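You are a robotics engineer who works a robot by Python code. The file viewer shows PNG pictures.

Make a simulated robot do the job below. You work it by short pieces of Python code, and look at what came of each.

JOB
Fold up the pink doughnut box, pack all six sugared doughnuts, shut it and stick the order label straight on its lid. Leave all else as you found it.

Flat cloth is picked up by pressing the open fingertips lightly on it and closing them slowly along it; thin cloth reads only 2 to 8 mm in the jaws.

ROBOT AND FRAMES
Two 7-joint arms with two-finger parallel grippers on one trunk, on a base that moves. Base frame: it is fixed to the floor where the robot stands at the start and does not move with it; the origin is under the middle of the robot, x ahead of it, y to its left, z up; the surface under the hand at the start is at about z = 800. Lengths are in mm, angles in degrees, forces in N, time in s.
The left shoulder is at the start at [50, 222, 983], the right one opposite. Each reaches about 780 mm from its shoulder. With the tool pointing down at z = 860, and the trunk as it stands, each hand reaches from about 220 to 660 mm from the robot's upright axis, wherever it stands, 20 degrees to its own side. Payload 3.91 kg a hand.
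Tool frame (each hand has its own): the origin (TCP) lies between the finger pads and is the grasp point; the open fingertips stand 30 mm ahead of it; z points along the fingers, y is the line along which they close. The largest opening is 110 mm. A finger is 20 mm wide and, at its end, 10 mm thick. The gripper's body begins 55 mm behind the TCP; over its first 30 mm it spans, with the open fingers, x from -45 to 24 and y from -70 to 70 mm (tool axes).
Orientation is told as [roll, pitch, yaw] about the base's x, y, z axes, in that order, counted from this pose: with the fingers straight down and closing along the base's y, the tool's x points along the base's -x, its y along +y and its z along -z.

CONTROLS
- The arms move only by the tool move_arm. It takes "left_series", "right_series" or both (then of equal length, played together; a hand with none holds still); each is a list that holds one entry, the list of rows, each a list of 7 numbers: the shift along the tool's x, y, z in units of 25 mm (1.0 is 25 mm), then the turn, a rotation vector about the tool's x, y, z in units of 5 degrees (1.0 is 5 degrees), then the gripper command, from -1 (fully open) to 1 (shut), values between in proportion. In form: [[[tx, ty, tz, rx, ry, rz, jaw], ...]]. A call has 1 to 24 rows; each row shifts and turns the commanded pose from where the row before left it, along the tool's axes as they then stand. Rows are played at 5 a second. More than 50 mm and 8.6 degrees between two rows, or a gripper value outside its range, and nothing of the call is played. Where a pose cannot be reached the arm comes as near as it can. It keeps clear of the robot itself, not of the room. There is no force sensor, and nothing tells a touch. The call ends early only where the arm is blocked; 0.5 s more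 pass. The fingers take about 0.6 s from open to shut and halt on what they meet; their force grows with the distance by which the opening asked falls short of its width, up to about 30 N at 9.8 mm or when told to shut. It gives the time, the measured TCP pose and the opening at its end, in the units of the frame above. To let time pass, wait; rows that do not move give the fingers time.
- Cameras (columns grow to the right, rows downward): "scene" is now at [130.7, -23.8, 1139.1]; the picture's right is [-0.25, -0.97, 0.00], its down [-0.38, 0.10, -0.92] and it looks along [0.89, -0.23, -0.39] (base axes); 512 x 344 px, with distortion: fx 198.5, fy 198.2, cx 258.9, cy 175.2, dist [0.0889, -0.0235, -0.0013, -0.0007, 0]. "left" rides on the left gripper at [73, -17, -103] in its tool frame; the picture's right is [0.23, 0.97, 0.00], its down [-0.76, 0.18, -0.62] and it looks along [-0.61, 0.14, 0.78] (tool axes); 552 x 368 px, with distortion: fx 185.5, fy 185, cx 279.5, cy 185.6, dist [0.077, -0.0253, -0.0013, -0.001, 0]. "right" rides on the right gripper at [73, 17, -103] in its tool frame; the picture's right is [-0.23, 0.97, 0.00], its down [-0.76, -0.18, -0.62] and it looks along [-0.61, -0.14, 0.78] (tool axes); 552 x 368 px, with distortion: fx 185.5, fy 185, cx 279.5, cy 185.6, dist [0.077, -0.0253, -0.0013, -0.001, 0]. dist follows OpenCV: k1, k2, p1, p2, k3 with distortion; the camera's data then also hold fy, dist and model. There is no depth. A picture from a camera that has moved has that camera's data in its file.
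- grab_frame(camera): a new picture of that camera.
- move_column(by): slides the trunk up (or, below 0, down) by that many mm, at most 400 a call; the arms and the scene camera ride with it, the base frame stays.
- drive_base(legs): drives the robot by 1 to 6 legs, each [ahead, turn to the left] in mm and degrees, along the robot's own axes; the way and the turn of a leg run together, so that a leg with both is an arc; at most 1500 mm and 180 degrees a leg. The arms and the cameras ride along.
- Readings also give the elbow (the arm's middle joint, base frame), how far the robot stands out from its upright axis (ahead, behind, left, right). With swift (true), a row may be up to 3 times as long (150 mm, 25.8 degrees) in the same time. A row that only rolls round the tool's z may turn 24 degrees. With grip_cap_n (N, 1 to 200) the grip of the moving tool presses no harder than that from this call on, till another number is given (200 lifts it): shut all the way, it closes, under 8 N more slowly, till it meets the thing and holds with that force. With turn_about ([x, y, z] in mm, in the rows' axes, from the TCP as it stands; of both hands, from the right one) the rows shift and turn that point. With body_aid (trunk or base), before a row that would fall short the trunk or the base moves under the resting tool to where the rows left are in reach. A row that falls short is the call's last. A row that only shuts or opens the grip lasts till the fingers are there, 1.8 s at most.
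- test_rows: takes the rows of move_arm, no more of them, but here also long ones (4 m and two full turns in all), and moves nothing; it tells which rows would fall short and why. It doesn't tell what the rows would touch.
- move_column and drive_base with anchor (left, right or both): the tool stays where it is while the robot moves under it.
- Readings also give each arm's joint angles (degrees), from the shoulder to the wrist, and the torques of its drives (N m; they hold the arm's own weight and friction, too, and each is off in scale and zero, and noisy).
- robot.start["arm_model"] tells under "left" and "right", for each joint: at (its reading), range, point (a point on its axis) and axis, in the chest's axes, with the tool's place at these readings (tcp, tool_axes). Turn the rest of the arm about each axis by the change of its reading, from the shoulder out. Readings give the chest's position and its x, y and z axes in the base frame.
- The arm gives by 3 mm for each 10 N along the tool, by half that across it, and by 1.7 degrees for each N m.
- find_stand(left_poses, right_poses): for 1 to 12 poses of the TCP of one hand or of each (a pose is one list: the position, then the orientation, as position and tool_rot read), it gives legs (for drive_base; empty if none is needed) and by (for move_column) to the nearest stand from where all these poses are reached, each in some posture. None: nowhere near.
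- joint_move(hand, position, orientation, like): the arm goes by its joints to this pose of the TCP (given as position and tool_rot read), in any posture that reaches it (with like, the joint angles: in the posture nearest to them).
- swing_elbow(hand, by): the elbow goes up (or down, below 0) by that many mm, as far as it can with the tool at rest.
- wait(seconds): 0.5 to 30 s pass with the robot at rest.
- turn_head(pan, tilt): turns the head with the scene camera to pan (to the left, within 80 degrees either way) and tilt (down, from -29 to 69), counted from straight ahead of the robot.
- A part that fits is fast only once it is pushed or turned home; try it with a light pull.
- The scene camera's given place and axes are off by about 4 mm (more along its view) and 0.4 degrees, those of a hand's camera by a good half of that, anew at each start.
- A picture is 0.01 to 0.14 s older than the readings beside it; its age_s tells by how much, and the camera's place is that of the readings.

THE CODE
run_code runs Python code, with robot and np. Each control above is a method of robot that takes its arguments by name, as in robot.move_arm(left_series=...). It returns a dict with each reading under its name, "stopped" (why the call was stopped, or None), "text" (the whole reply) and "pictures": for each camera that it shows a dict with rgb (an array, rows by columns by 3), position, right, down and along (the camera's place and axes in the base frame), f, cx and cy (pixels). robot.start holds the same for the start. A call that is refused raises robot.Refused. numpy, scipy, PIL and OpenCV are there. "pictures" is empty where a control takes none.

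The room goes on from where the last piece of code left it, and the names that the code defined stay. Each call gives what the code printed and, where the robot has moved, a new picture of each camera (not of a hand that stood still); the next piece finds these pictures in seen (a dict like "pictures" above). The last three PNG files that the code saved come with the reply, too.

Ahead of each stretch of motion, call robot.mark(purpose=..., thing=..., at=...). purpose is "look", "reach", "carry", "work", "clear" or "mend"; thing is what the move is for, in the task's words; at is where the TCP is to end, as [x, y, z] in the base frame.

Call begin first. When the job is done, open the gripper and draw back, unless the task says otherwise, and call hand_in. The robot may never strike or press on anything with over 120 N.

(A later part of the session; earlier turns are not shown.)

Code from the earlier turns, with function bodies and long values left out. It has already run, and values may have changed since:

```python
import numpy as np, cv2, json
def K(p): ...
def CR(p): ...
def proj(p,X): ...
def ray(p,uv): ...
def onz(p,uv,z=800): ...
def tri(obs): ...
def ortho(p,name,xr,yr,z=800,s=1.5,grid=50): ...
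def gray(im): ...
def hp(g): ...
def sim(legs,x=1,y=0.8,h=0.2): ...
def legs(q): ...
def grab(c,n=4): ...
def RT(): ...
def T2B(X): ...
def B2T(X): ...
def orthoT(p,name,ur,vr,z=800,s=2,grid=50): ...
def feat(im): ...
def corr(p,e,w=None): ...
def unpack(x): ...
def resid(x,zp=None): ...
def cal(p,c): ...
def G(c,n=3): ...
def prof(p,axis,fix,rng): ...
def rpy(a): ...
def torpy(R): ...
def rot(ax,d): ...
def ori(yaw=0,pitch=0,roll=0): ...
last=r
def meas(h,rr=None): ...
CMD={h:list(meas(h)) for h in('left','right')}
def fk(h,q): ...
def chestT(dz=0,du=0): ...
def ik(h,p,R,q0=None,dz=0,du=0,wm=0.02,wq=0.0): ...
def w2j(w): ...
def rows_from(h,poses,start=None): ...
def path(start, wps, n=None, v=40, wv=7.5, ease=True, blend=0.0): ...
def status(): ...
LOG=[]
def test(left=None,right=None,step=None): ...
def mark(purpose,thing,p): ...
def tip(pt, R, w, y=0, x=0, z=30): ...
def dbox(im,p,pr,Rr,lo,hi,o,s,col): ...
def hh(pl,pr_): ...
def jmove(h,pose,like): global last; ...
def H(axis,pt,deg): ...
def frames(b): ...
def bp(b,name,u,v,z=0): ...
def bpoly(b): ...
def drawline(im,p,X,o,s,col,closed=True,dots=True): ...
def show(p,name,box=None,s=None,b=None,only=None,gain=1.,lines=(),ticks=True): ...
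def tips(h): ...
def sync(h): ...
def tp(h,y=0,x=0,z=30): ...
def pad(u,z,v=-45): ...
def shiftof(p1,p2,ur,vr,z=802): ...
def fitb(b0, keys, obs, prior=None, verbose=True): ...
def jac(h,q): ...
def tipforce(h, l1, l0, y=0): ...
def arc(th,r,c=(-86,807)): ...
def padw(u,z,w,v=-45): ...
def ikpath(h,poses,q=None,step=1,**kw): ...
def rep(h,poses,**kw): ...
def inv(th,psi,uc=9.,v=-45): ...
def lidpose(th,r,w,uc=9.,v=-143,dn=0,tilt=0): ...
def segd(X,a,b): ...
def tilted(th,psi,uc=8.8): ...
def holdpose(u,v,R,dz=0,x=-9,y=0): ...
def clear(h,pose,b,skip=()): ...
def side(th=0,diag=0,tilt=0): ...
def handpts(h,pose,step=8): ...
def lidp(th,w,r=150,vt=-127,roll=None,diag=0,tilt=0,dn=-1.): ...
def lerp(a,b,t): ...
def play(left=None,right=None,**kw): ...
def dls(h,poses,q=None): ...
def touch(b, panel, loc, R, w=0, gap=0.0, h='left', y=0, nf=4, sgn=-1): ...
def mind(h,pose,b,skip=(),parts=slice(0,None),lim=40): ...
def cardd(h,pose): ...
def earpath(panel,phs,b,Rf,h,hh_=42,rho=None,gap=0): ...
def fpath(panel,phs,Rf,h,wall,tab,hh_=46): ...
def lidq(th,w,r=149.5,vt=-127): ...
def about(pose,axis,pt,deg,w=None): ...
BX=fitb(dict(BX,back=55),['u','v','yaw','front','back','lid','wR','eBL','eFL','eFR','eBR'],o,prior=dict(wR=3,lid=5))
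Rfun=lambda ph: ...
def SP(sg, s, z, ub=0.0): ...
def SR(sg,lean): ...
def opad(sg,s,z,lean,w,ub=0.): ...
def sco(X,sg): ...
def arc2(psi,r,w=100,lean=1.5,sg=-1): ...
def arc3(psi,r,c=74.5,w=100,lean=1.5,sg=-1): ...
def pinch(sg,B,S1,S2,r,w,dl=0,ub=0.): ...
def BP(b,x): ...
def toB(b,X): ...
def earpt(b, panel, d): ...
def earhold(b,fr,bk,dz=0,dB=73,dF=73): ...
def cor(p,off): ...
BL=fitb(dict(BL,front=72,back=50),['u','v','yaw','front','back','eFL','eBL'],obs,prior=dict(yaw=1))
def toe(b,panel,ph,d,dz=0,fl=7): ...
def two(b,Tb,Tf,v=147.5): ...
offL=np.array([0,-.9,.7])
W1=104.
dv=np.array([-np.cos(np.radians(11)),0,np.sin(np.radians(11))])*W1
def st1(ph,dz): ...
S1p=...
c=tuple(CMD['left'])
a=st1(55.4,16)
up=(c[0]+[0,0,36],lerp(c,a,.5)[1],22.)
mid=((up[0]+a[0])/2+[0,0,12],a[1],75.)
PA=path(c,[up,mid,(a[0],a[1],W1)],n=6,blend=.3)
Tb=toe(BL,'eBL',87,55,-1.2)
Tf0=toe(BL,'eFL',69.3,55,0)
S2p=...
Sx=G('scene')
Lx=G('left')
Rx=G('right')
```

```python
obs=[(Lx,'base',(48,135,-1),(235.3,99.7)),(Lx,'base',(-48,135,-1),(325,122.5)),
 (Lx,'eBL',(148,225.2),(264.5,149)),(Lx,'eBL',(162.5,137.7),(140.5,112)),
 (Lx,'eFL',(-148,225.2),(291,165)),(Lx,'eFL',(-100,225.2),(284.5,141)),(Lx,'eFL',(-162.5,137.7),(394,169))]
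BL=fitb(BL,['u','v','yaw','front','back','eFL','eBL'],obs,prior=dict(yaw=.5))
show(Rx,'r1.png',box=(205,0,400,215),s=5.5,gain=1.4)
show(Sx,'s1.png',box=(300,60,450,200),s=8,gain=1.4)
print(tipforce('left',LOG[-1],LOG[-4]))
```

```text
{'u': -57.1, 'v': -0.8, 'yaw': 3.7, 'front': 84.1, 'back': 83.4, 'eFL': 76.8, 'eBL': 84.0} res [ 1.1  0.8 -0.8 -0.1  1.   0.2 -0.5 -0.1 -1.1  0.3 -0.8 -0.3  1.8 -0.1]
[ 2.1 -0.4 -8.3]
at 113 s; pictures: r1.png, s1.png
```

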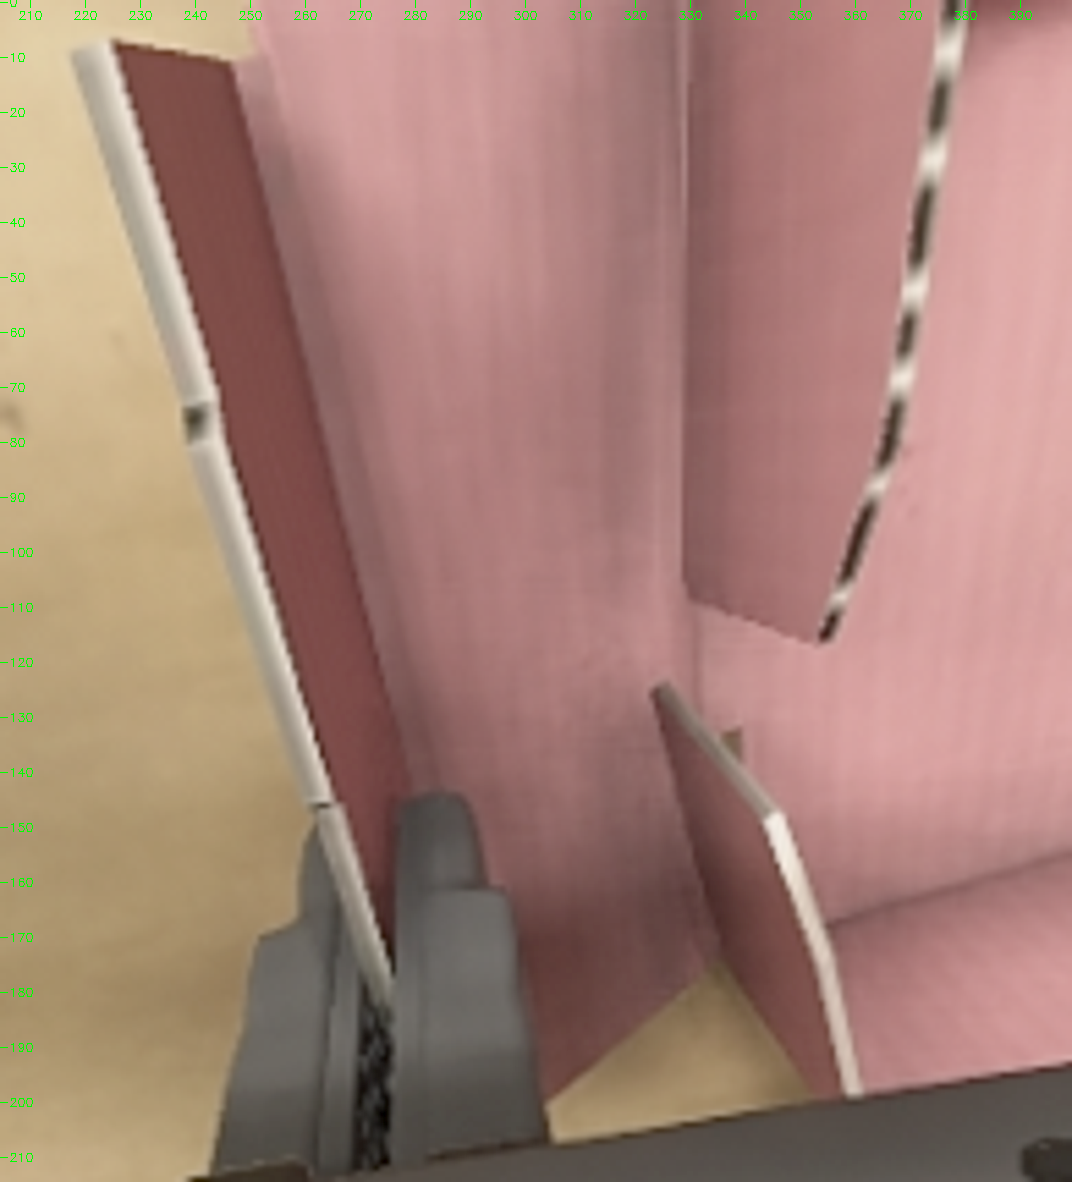

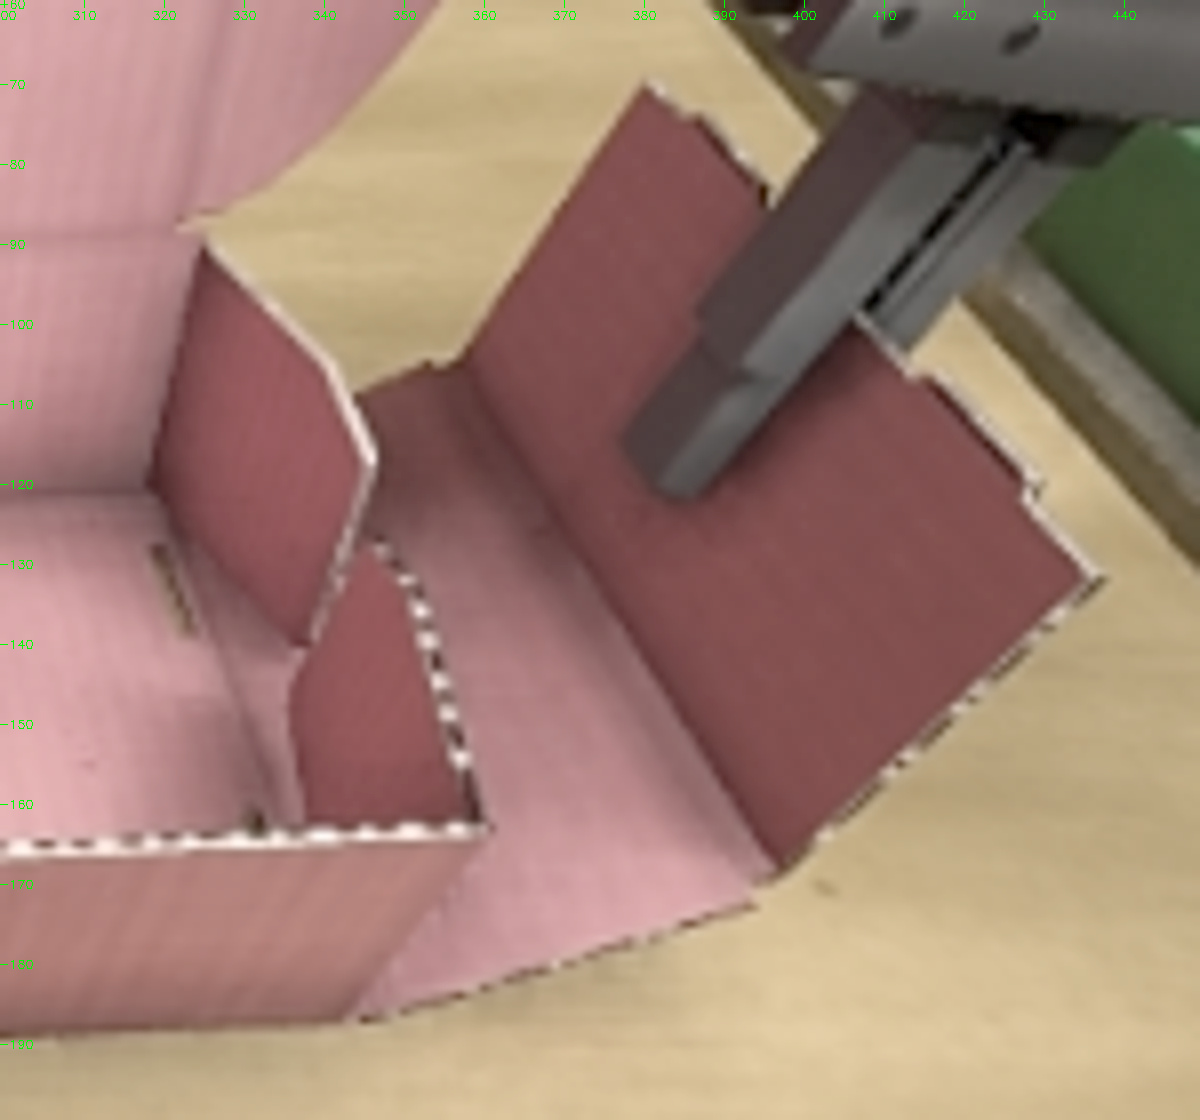

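```python
oR_=[(Rx,'iR',(-86.5,-292.3),(221.5,8)),(Rx,'iR',(-88.7,-221),(246,11)),(Rx,'eFR',(-148,-225.2),(354.7,116)),(Rx,'eBR',(148,-225.2),(345,148.5)),(Rx,'eBR',(100,-225.2),(324.5,124.5)),
 (Rx,'base',(91.3,-140),(334.5,174)),(Rx,'eBR',(158.5,-201),(354.5,174)),(Rx,'iR',(-61,-294.5),(240,79)),(Rx,'iR',(-35,-294.5),(262.5,145))]
oS_=[(Sx,'iR',(86.5,-292.3),(380.5,70.3)),(Sx,'iR',(-86.5,-292.3),(436.5,132)),(Sx,'iR',(-88.7,-221),(397,168.5)),(Sx,'iR',(88.7,-221),(357.5,104.3)),(Sx,'oR',(-92.5,-213.2),(394,172.7)),(Sx,'base',(-91.3,-141),(344.5,187)),
 (Sx,'front',(-164.5,-137.7),(359.7,163)),(Sx,'eBR',(162.5,-137.7),(325,90)),(Sx,'eBR',(148,-225.2),(346,117.5)),(Sx,'eBR',(100,-225.2),(338.3,140)),(Sx,'eFR',(-148,-225.2),(346,127.5)),(Sx,'base',(48,-135,-1),(321.2,133.3))]
ks=['u','v','yaw','front','back','eFR','eBR','oR','iR']
b0=dict(BX,front=84,back=83.5)
BR=fitb(b0,ks,oR_,prior=dict(yaw=.3,front=1,back=1)); BS=fitb(b0,ks,oS_,prior=dict(yaw=.3,front=1,back=1)); BB=fitb(b0,ks,oR_+oS_,prior=dict(yaw=.3,front=1,back=1))
print(toB(BR,meas('right')[0]).round(1),toB(BR,np.vstack(tips('right'))).round(1)[[0,1,4,5]])
```

```text
{'u': -59.4, 'v': -0.5, 'yaw': 4.0, 'front': 83.0, 'back': 83.8, 'eFR': 81.5, 'eBR': 76.4, 'oR': 29.2, 'iR': 40.9} res [-2.7 -1.4 -0.3  0.6  0.1  1.8 -0.1  0.1 -0.2  0.3  2.4 -0.4  0.7 -0.2  4.6 10.7 -0.  -0.7]
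{'u': -60.2, 'v': -0.7, 'yaw': 4.0, 'front': 84.0, 'back': 83.7, 'eFR': 83.6, 'eBR': 78.8, 'oR': 28.2, 'iR': 44.0} res [-0.8 -1.4  0.6  0.1  0.8  0.8 -0.5  0.2 -0.8  0.6 -0.2 -0.   1.4 -0.8 -0.2 -0.8  0.  -0.  -0.   0.   0.  -1.3 -0.6  1. ]
{'u': -58.6, 'v': -0.3, 'yaw': 3.8, 'front': 83.8, 'back': 84.0, 'eFR': 82.1, 'eBR': 76.7, 'oR': 28.2, 'iR': 42.5} res [-1.6 -1.4 -0.8  1.   0.6  2.6  0.1 -0.3  0.   0.2  2.2 -0.2  0.8 -0.4  5.1  9.9 -0.  -1.8  0.  -1.4  1.  -0.1  0.1  0.5 -0.6  0.  -1.5  0.2 -0.8 -0.5  0.7
 -1.2 -0.2 -1.   1.4 -0.3  1.2 -0.4  1.1 -1.7 -0.7  0.7]
[[   0.9 -221.4   95.9]] [[  10.2 -214.9   66.7]
 [  -7.8 -214.8   66.5]
 [  10.2 -217.    66.3]
 [  -7.8 -216.8   66.1]]
at 113 s; pictures: none, as the robot has not moved
```

```python
BX.update(u=-59.,v=-.5,yaw=3.9,front=84,back=84,eFR=82,eBR=77,oR=29,tR=9,iR=42,eFL=77,eBL=84)
D=lambda a:np.array([np.cos(np.radians(a)),np.sin(np.radians(a))]); N=lambda a:np.array([np.sin(np.radians(a)),-np.cos(np.radians(a))])
def side2(B,s1,s2):
    P0=np.array([0,1.8]); P1=P0+72.2*D(B); P2=P1+7.7*D(B+s1); return P0,P1,P2,P2+71.3*D(B+s1+s2)
def carry(sg,B,s1,s2,lam,w,e=10,gap=0.):
    # outer pad under the fold's corner, e mm from its toe; once the wall is steeper than the pad, the toe is on the wall
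    P0,P1,P2,P3=side2(B,s1,s2); a=90-lam; n=N(a); t=D(a)
    toe_=P2-t*e; X=[P1,P2]; k=max((x-toe_)@n for x in X)+1.2+gap; toe_=toe_+n*k
    pen=1.2+gap-(toe_-P0)@N(B)
    if pen>0: toe_=toe_+N(B)*pen
    return opad(sg,toe_[0],toe_[1],lam,w),toe_
def crimp(sg,B,s1,s2,r,zo=None,lam=None,gap=0.):
    P0,P1,P2,P3=side2(B,s1,s2); th=B+s1+s2; ti=P2+D(th)*r+N(th)*1.2
    if lam is None:
        to=P0+D(B)*zo+N(B)*1.2; d=to-ti; lam=np.degrees(np.arctan2(-d[1],d[0])); w=np.linalg.norm(d)
        # the back corner of the inner toe touches first while the wall still rises
        lift=max(0,7*np.sin(np.radians(180-th-lam)))*-1
    else:
        y=N(90-lam); w=max((P1-ti)@y,(P0+D(B)*max(ti[1],5)-ti)@y)+1.2; to=ti+y*w
    return opad(sg,to[0],to[1],lam,w),to,ti
offR=np.array([.6,1.4,-1.5])
c=tuple(CMD['right'])
A=[]
p,t=carry(-1,29,9,42,14,16,e=-10,gap=2); A.append(p)
p,t=carry(-1,29,9,42,21,42,e=3,gap=2); A.append(p)
p,t=carry(-1,29,9,42,27,66,e=10,gap=1); A.append(p)
for B,lam,w in((34,28,84),(42,30,96),(51,32,104),(60,36,104),(69,41,104),(77,46,104),(83,50,104),(87,52,104),(89,52,104)):
    p,t=carry(-1,B,9,42,lam,w); A.append(p)
Bs=[29,29,29,34,42,51,60,69,77,83,87,89]
A=[cor(p,offR) for p in A]
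for p,B,(q,pt) in zip(A,Bs,dls('right',A)):
    m=(p[0]+offR,p[1],p[2]); b=dict(BX,oR=B)
    print(B,sco(m[0]+m[1]@[0,-m[2]/2,30],-1)[0].round(1),round(p[2]),'innerfinger',mind('right',m,b,parts=slice(0,1),lim=25),mind('right',m,b,parts=slice(2,3),lim=25),'body',mind('right',m,b,parts=slice(4,None),lim=30),q.round(),pt[3].round())
for S in(55,65,75,85,95,105):
    p,to,ti=crimp(-1,89,9+(S-51)*.45,42+(S-51)*.55,58,zo=66); print(S,to.round(1),ti.round(1),torpy(p[1]).round(1),round(p[2],1))
```

```text
29 [-0.  79.4 42.1] 16 innerfinger {'oR': 9, 'tR': 7, 'iR': 4} {'iR': 3} body {'iR': 15} [ 105.   60.  -94.  109.  -70.   86. -133.] [-239. -474. 1023.]
29 [-0.  71.1 37.6] 42 innerfinger {'eFR': 14, 'eBR': 6} {'eBR': 23} body {'iR': 10} [ 103.   61.  -92.  110.  -66.   81. -135.] [-242. -477. 1017.]
29 [ 0.  66.6 31.6] 66 innerfinger {'eFR': 2, 'eBR': 6} {'eFR': 24, 'eBR': 21} body {'iR': 6} [ 101.   62.  -91.  110.  -63.   77. -137.] [-245. -480. 1010.]
34 [-0.  61.9 38. ] 84 innerfinger {'eFR': 23} {} body {'iR': 8} [ 101.   61.  -90.  110.  -62.   77. -135.] [-240. -476. 1014.]
42 [ 0.  54.5 46.8] 96 innerfinger {} {} body {'iR': 13} [ 102.   60.  -89.  109.  -60.   77. -134.] [-236. -473. 1017.]
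51 [-0.  45.2 55.3] 104 innerfinger {} {} body {'iR': 22} [ 102.   59.  -88.  109.  -58.   76. -133.] [-233. -470. 1019.]
60 [ 0.  35.8 61.4] 104 innerfinger {} {} body {} [ 102.   60.  -87.  109.  -56.   74. -134.] [-235. -472. 1016.]
69 [ 0.  25.7 65.5] 104 innerfinger {} {} body {} [ 100.   61.  -86.  109.  -52.   71. -136.] [-239. -476. 1011.]
77 [ 0.  16.5 67.7] 104 innerfinger {} {} body {} [  98.   62.  -85.  109.  -49.   68. -139.] [-243. -479. 1005.]
83 [ 0.   9.4 68.7] 104 innerfinger {'iR': 23} {} body {} [  96.   63.  -84.  109.  -46.   66. -142.] [-247. -482.  999.]
87 [-0.   4.7 69.1] 104 innerfinger {'iR': 24} {} body {} [  95.   63.  -83.  109.  -45.   65. -143.] [-248. -482.  997.]
89 [ 0.   2.4 69.2] 104 innerfinger {} {} body {} [  95.   63.  -83.  109.  -45.   64. -142.] [-246. -482.  997.]
55 [ 2.4 67.8] [-46.3 116.6] [45.1  0.   3.9] 68.9
65 [ 2.4 67.8] [-52.2 108. ] [36.4  0.   3.9] 67.8
75 [ 2.4 67.8] [-56.6  98.4] [27.5  0.   3.9] 66.5
85 [ 2.4 67.8] [-59.3  88.3] [18.4  0.   3.9] 65.0
95 [ 2.4 67.8] [-60.3  78. ] [9.2 0.  3.9] 63.4
105 [ 2.4 67.8] [-59.4  67.6] [-0.1  0.   3.9] 61.8
at 113 s; pictures: none, as the robot has not moved
```

```python
A=[carry(-1,29,9,42,14,14,e=-10,gap=2)[0],carry(-1,29,9,42,21,24,e=3,gap=2)[0],carry(-1,29,9,42,27,32,e=10,gap=1)[0]]
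seq=((35,29,39),(42,32,52),(51,35,66),(60,39,80),(69,44,92),(77,49,98),(83,53,98),(87,55,98),(89,55,98))
A+=[carry(-1,B,9,42,lam,w)[0] for B,lam,w in seq]; Bs=[29]*3+[s[0] for s in seq]
for m,B in zip(A,Bs):
    b=dict(BX,oR=B,front=87,back=87); print(B,mind('right',m,b,parts=slice(0,1),lim=15),mind('right',m,b,parts=slice(2,3),lim=15),mind('right',m,b,parts=slice(4,None),lim=15),end=' | ')
A=[cor(p,offR) for p in A]
cl=tuple(CMD['left']); l2=(cl[0]+[0,0,-3.8],cl[1],cl[2]-8.)
mark('work','right side wall of the box, raised against the ears',A[-1][0])
play(left=[lerp(cl,l2,.5),l2],right=A)
BX.update(oR=89,front=87.5,back=87.5); BL.update(front=87.5,back=87.5,oR=89)
Sx=G('scene'); Lx=G('left'); Rx=G('right')
show(Sx,'s.png',box=(100,0,460,220),b=BX); show(Lx,'l.png',box=(100,40,460,240),b=BL); show(Rx,'r.png',box=(120,0,500,260),b=BX,gain=1.3)
```

```text
29 {'oR': 9, 'tR': 5, 'iR': 2} {'iR': 2} {} | 29 {} {'iR': 7} {'iR': 10} | 29 {'eBR': 13} {'iR': 10} {'iR': 6} | 35 {'eFR': 9, 'eBR': 2} {'iR': 8} {'iR': 8} | 42 {'eFR': 10, 'eBR': 12} {'iR': 11} {} | 51 {} {'iR': 12} {} | 60 {} {'iR': 14} {} | 69 {} {} {} | 77 {} {} {} | 83 {} {} {} | 87 {} {} {} | 89 {} {} {} | left p [-67.2 147.5 903. ] rpy [-0.4  0.2 94. ] w 72.4 | meas-cmd [-0.1 -0.4  6.4] [-0.2 -0.4  0. ] q [ 129   39 -116  111  -62   80  -24] elb [-217.  393. 1130.]
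right p [ -51.  -140.7  926.1] rpy [55.1  0.   3.7] w 98.2 | meas-cmd [-0.9  0.7 -1.9] [ 0.1  0.  -0.2] q [  92   65  -83  110  -43   62 -146] elb [-253. -484.  993.]
t 115.6 chest [-456.   -6.  984.] stopped None
at 116 s; pictures: scene, right, left, s.png, l.png, r.png
```

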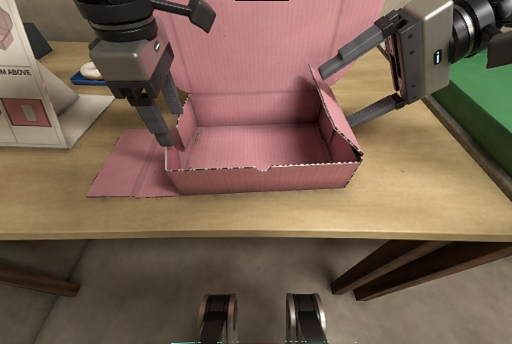

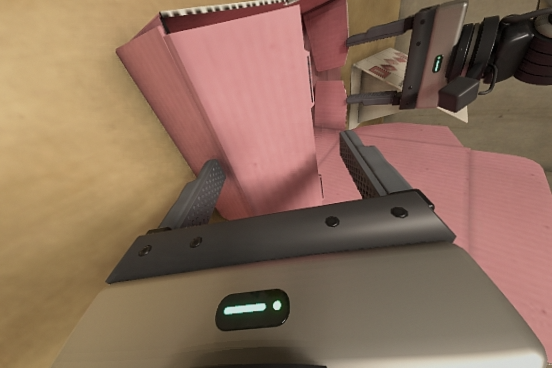

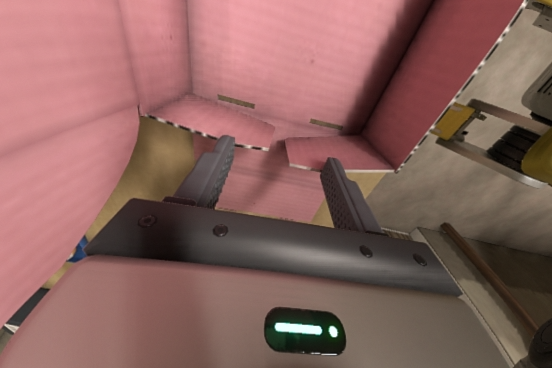

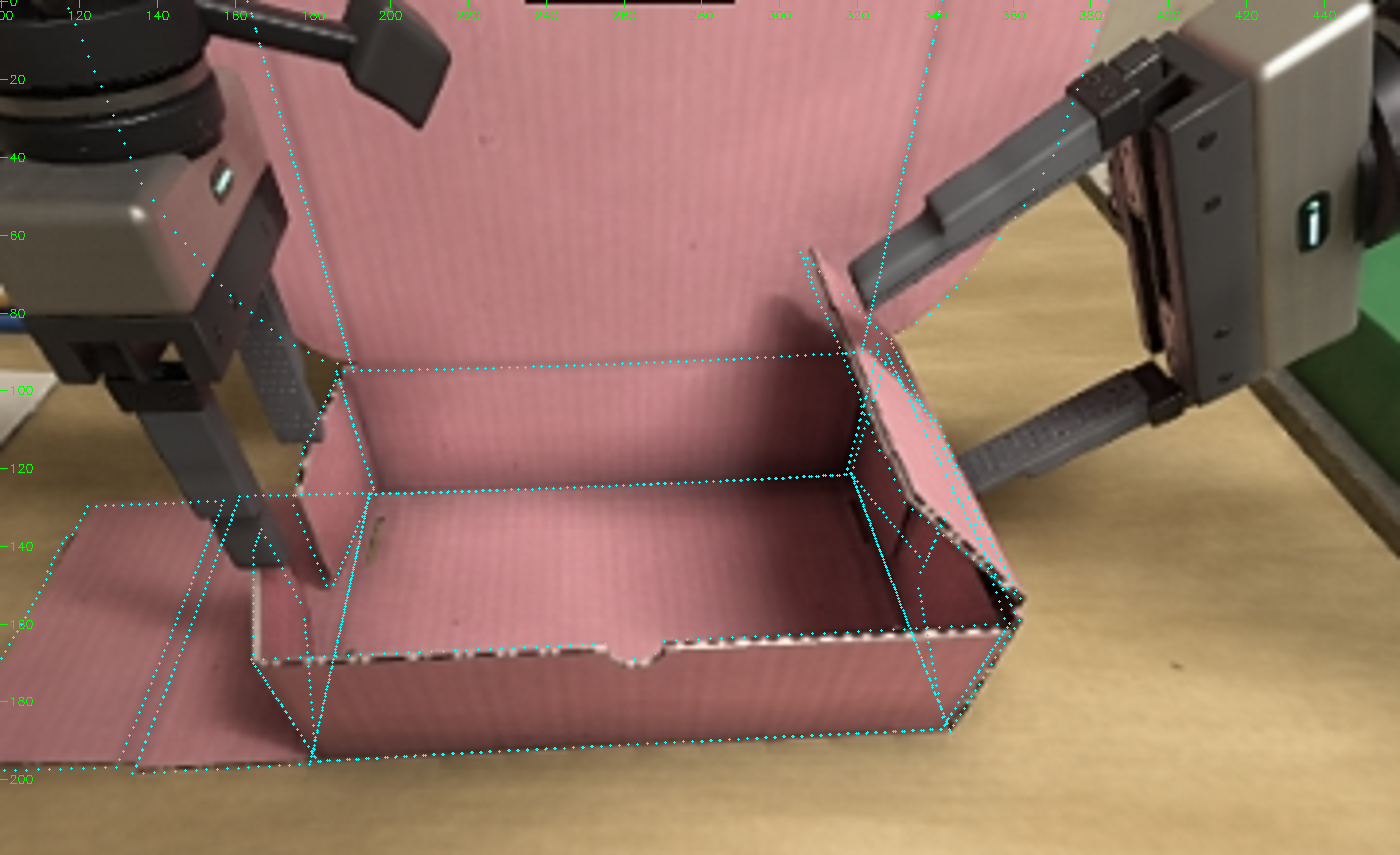

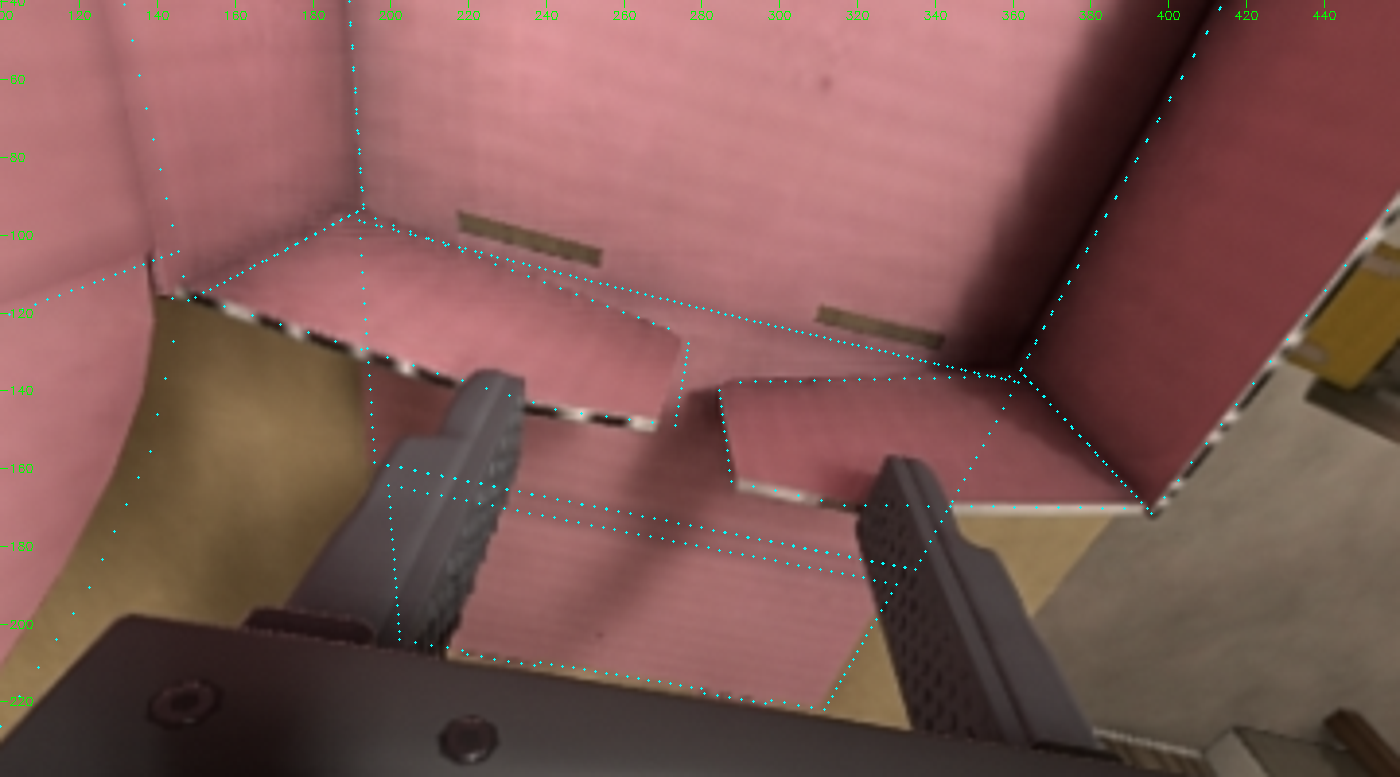

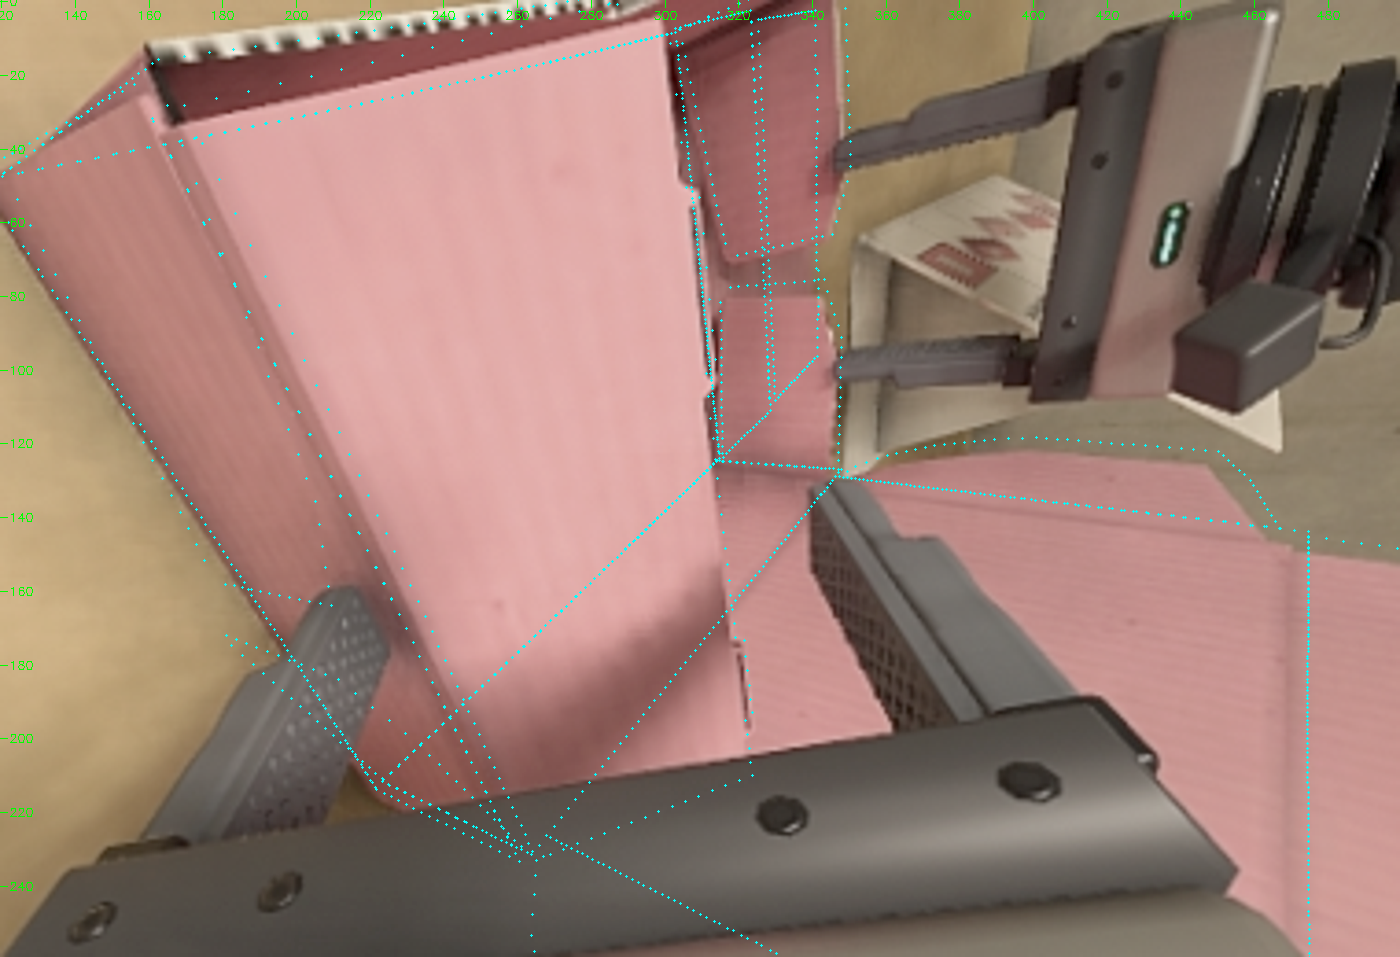

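```python
offR=np.array([0,1.0,-1.7])
Bp=[opad(-1,2.4,69,lam,w) for lam,w in((55,86),(53,74),(47,67),(40,67),(32,67),(24,67),(16,63.5),(8,63.5))]+[opad(-1,2.2,68,1,63.5),opad(-1,2.0,63,0,63.5)]
Bp=[cor(p,offR) for p in Bp]
for p,(q,pt) in zip(Bp,dls('right',Bp)): print(sco(p[0]+offR+p[1]@[0,p[2]/2,30],-1)[0].round(1),q.round(),round(hh(tuple(CMD['left']),p)),end=' | ')
mark('work','right inner wall of the box, rolled over the ears',Bp[-1][0])
play(right=Bp)
BX.update(oR=89,tR=40,iR=68,back=86,front=87)
Sx=G('scene'); Rx=G('right')
show(Sx,'s.png',box=(260,40,420,200),b=None,gain=1.4); show(Rx,'r.png',box=(120,0,500,260),b=BX,gain=1.3,only=('oR','tR','iR','base','front','back'))
```

```text
[  0.  -46.9 139.4] [  92.   65.  -83.  109.  -43.   63. -147.] 139 | [  0.  -42.1 128.1] [  92.   65.  -83.  109.  -44.   64. -146.] 147 | [ -0.  -43.3 118. ] [  95.   62.  -85.  109.  -49.   66. -141.] 149 | [  0.  -48.9 112.1] [  99.   59.  -86.  109.  -54.   70. -135.] 147 | [ -0.  -54.4 104.5] [ 103.   55.  -88.  109.  -59.   74. -129.] 143 | [  0.  -58.8  96.3] [ 106.   50.  -90.  109.  -63.   78. -124.] 138 | [  0.  -58.6  86.5] [ 109.   46.  -92.  108.  -66.   82. -120.] 127 | [  0.  -60.5  77.8] [ 111.   40.  -95.  107.  -69.   87. -116.] 114 | [ -0.  -61.3  69.1] [ 112.   36.  -97.  106.  -70.   90. -113.] 101 | [ -0.  -61.5  63. ] [ 112.   35.  -98.  106.  -71.   90. -113.] 99 | left p [-67.3 147.4 902.6] rpy [-0.3  0.2 94. ] w 72.5 | meas-cmd [-0.1 -0.6  6. ] [-0.2 -0.3  0. ] q [ 130   38 -117  111  -62   80  -24] elb [-219.  387. 1133.]
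right p [ -51.5 -110.4  894.5] rpy [ 0.1 -0.2  3.8] w 63.1 | meas-cmd [-0.   2.1 -0.2] [ 0.1 -0.2 -0.1] q [ 113   35  -99  106  -71   89 -113] elb [-162. -378. 1079.]
t 117.9 chest [-456.   -8.  982.] stopped None
at 118 s; pictures: scene, right, s.png, r.png
```

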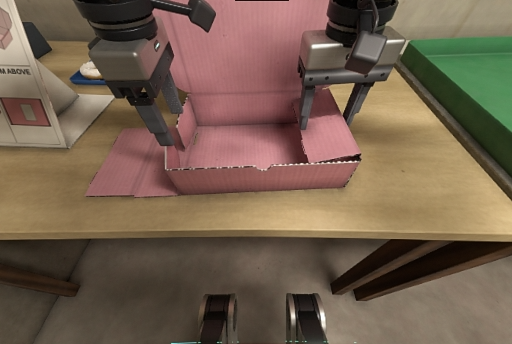

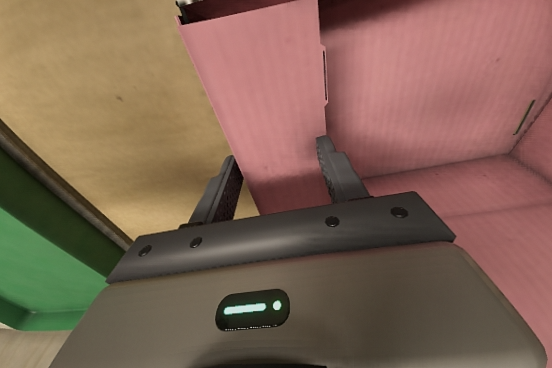

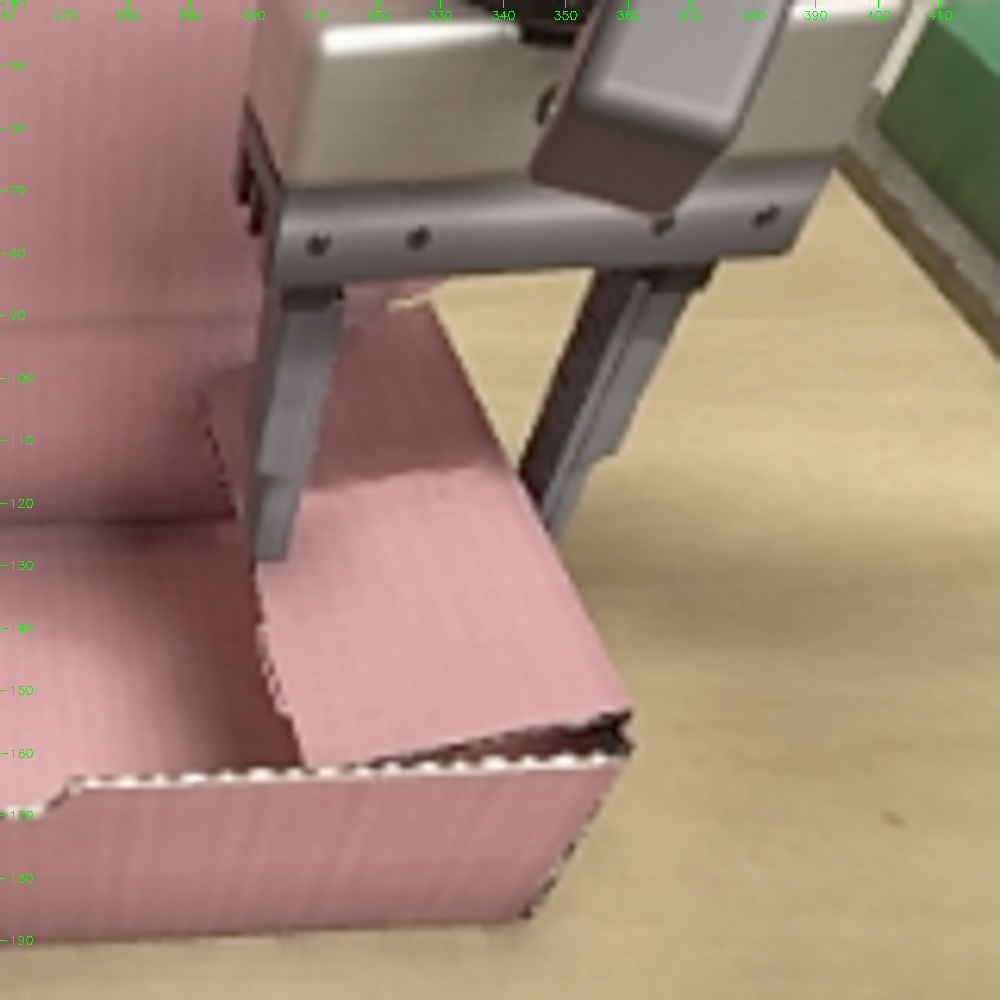

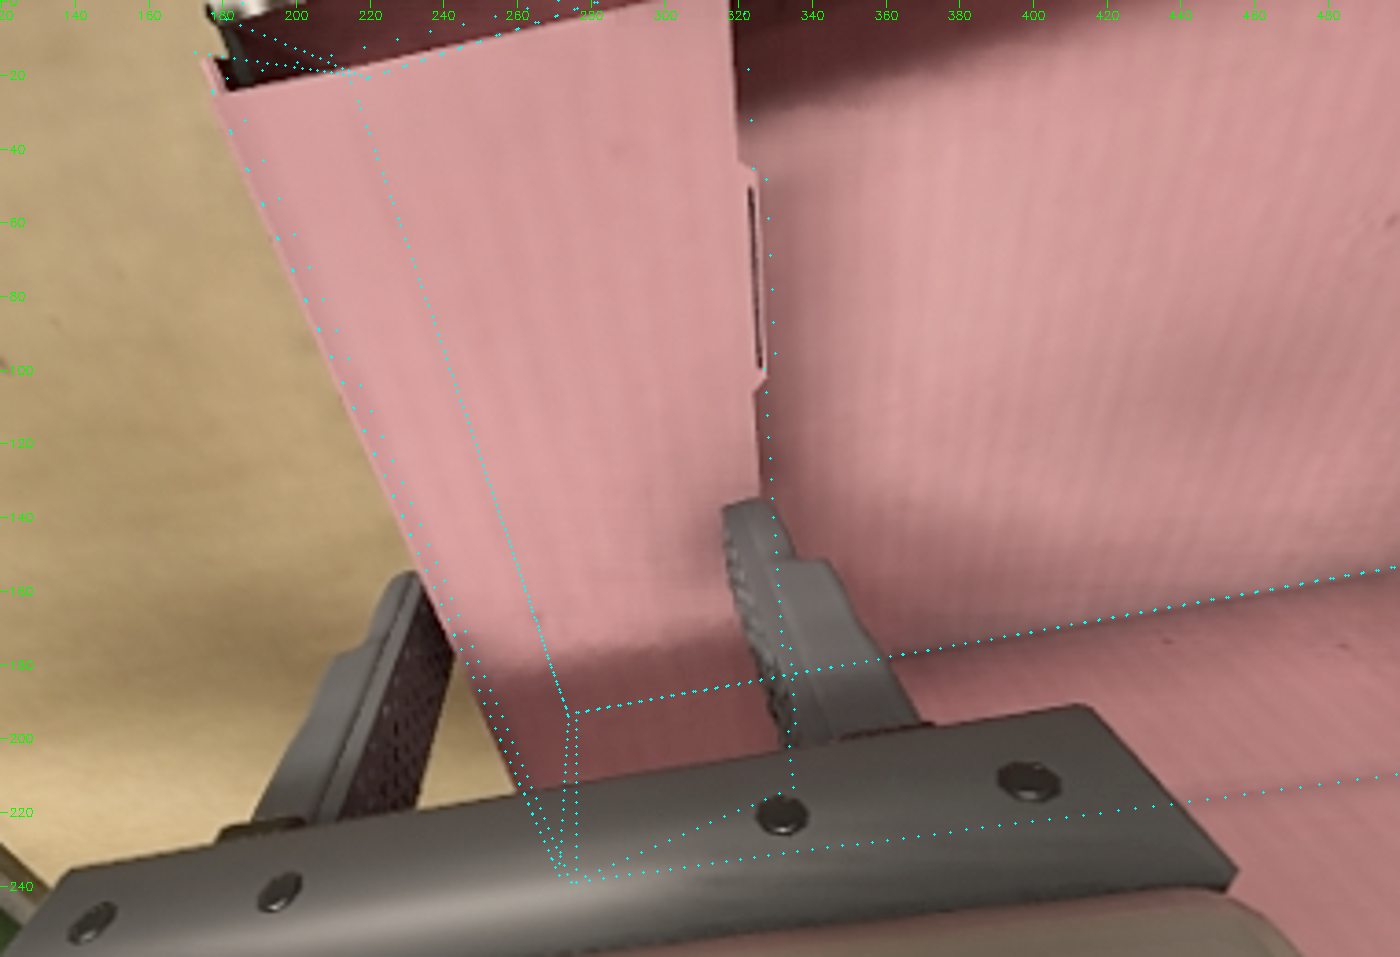

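```python
offR=np.array([0,1.2,-1.0])
def sq(sg,ti,lam,top=(2.0,74.)):
    # inner toe at ti, outer pad face through the point top
    y=N(90-lam); w=float((np.array(top)-ti)@y); to=np.array(ti)+y*w; return opad(sg,to[0],to[1],lam,w)
C=np.array([-2.,81.2]); Cp=[]
for th,r,lam in((204,60.5,0),(212,58.5,-1),(220,57,-2),(228,56,-3),(236,56,-4),(244,56,-5),(251,56.5,-6),(257,57,-7),(262,58,-8)):
    ti=C+D(th)*r+N(th)*1.2; Cp.append(sq(-1,ti,lam)); print(th,ti.round(1),round(Cp[-1][2],1))
Cp.append(sq(-1,np.array([-6.5,21.]),-8,top=(1.2,74))); print(Cp[-1][2])
Cp=[cor(p,offR) for p in Cp]; print(dls('right',Cp)[-1][0].round(),hh(tuple(CMD['left']),Cp[-1]))
mark('work','right inner wall of the box, pressed out against the ears',Cp[-1][0])
play(right=Cp); print(last['text'][:1500])
BX.update(oR=89.5,tR=50,iR=128)
Sx=G('scene'); Rx=G('right')
show(Sx,'s.png',box=(280,60,400,200),b=None,gain=1.6); show(Rx,'r.png',box=(200,0,400,220),b=None,gain=1.6)
```

```text
204 [-57.8  57.7] 59.8
212 [-52.2  51.2] 54.6
220 [-46.4  45.5] 49.4
228 [-40.4  40.4] 44.1
236 [-34.3  35.4] 38.9
244 [-27.6  31.4] 33.2
251 [-21.5  28.2] 28.2
257 [-16.   25.9] 23.7
262 [-11.3  23.9] 20.1
15.001238480193555
[ 111.   35. -104.  109.  -77.   90. -112.] 100.37143521640652
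left p [-66.4 148.3 902.8] rpy [-0.2  0.3 94. ] w 72.7 | meas-cmd [0.7 0.4 6.2] [-0.3 -0.2  0. ] q [ 130   38 -117  111  -62   80  -24] elb [-217.  391. 1134.]
right p [ -48.9 -132.8  858.2] rpy [-6.7 -0.3  3.9] w 17.1 | meas-cmd [0.8 6.4 5.4] [ 1.3 -0.2 -0. ] q [ 112   35 -104  109  -76   89 -112] elb [-161. -378. 1073.]
t 120.4 chest [-456.   -7.  982.] stopped None
time_s: 120.4
left_position: [513.2, -379.0, 902.8]
left_tool_rot: [-0.2, 0.3, 85.8]
left_width: 72.7
left_joint angles: [129.9, 38.3, -117.1, 110.9, -61.5, 79.6, -24.3]
left_joint torques: [5.82, -1.93, 2.29, -0.66, 0.09, -0.09, -0.02]
left_elbow: [398.9, -116.9, 1133.5]
right_position: [490.6, -659.7, 858.2]
right_tool_rot: [-6.7, -0.3, -4.3]
right_width: 17.1
right_joint angles: [111.9, 34.9, -104.2, 108.7, -76.1, 89.3, -112.0]
right_joint torques: [5.68, 0.52, -0.64, -2.1, -0.76, 0.93, 0.06]
right_elbow: [344.9, -887.0, 1073.2]
right joints allow a turn about the tool's z of: [300.0, -60.0]
trunk travel left (down, up): [-225.0, 257.0]
robot x, y, heading: [108.0, -477.1, -7.4]
stands out: [448.0, 293.0, 462.0, 440.0]
chest position: [105.2, -477.3, 982.4]
chest axes: [[0.992, -0.1262, 0.0016], [0.1262, 0.992, -0.0005], [-0.0016, 0.0007, 1.0]]
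head pan, tilt: [-0.1, 51.9]
at 121 s; pictures: scene, right, s.png, r.png
```

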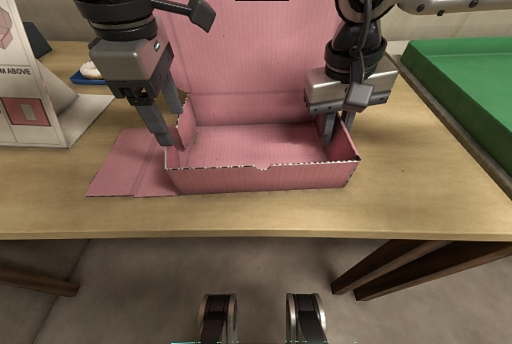

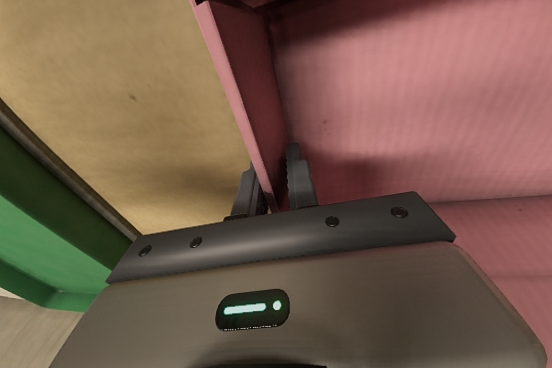

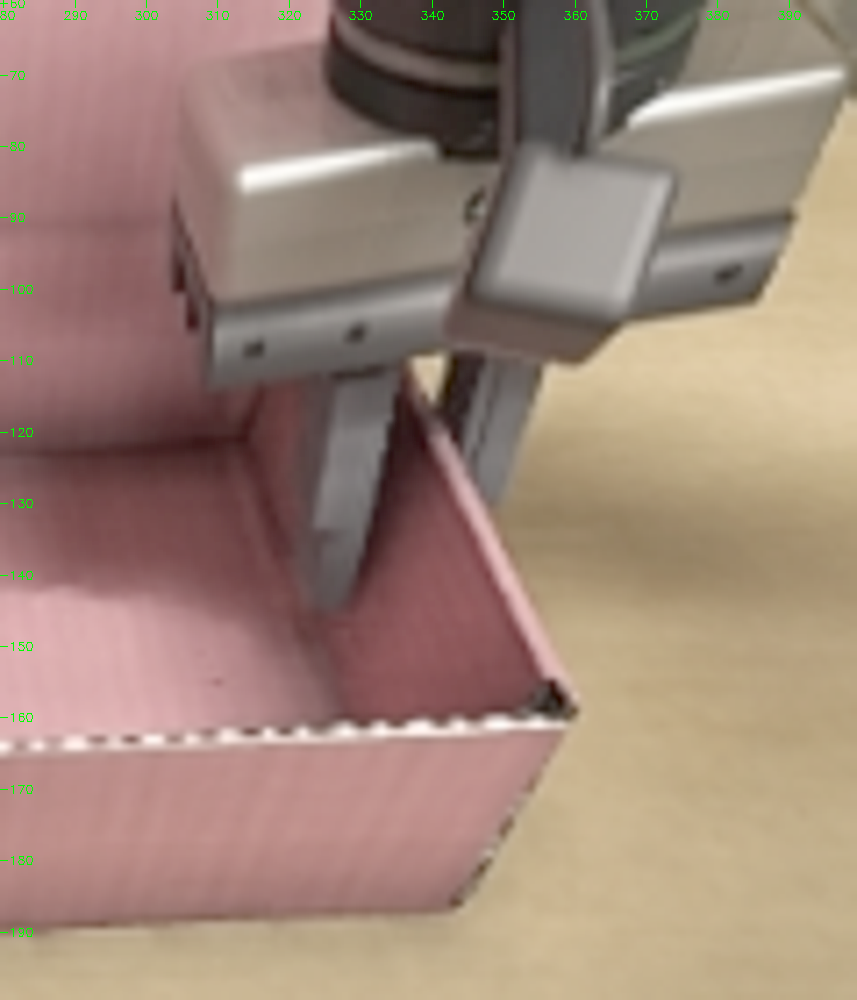

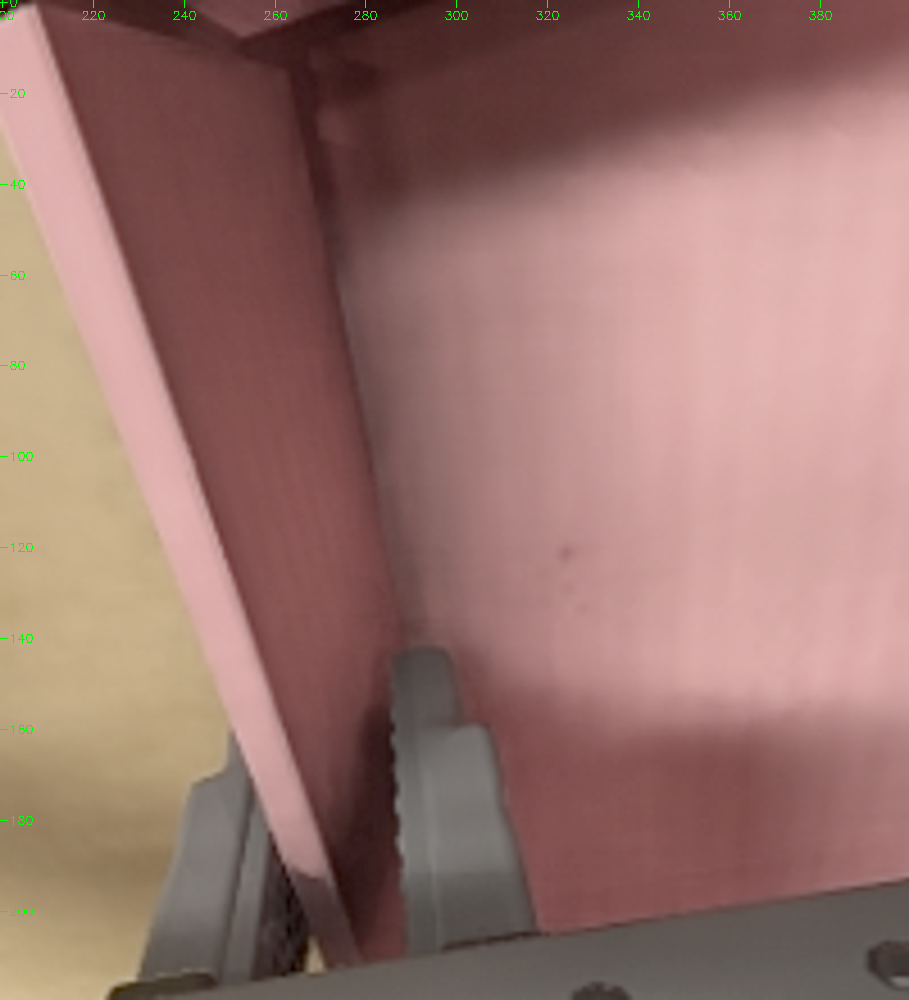

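```python
show(Rx,'r1.png',box=(180,0,320,110),s=9,b=None,gain=2.0)
show(Rx,'r2.png',box=(180,0,400,220),b=dict(BX,oR=90,tR=80,iR=92),only=('oR','tR','iR','base'),gain=1.6)
show(Sx,'s1.png',box=(305,105,375,195),s=11,b=dict(BX,oR=90,tR=80,iR=92),only=('oR','tR','iR','base','front'),gain=1.6)
print(sco(np.vstack(tips('right')),-1).round(1)); print(tipforce('right',LOG[-1],LOG[-2]))
```

```text
[[ 10.3 -13.3  27.5]
 [ -7.7 -13.4  27.4]
 [ -7.7 -22.3  26.3]
 [ 10.3 -22.3  26.4]
 [ 10.3   3.6  29.4]
 [ -7.7   3.6  29.4]
 [ -7.7  12.6  30.4]
 [ 10.3  12.6  30.5]]
[  2.   -6.5 -10.6]
at 121 s; pictures: r1.png, r2.png, s1.png
```

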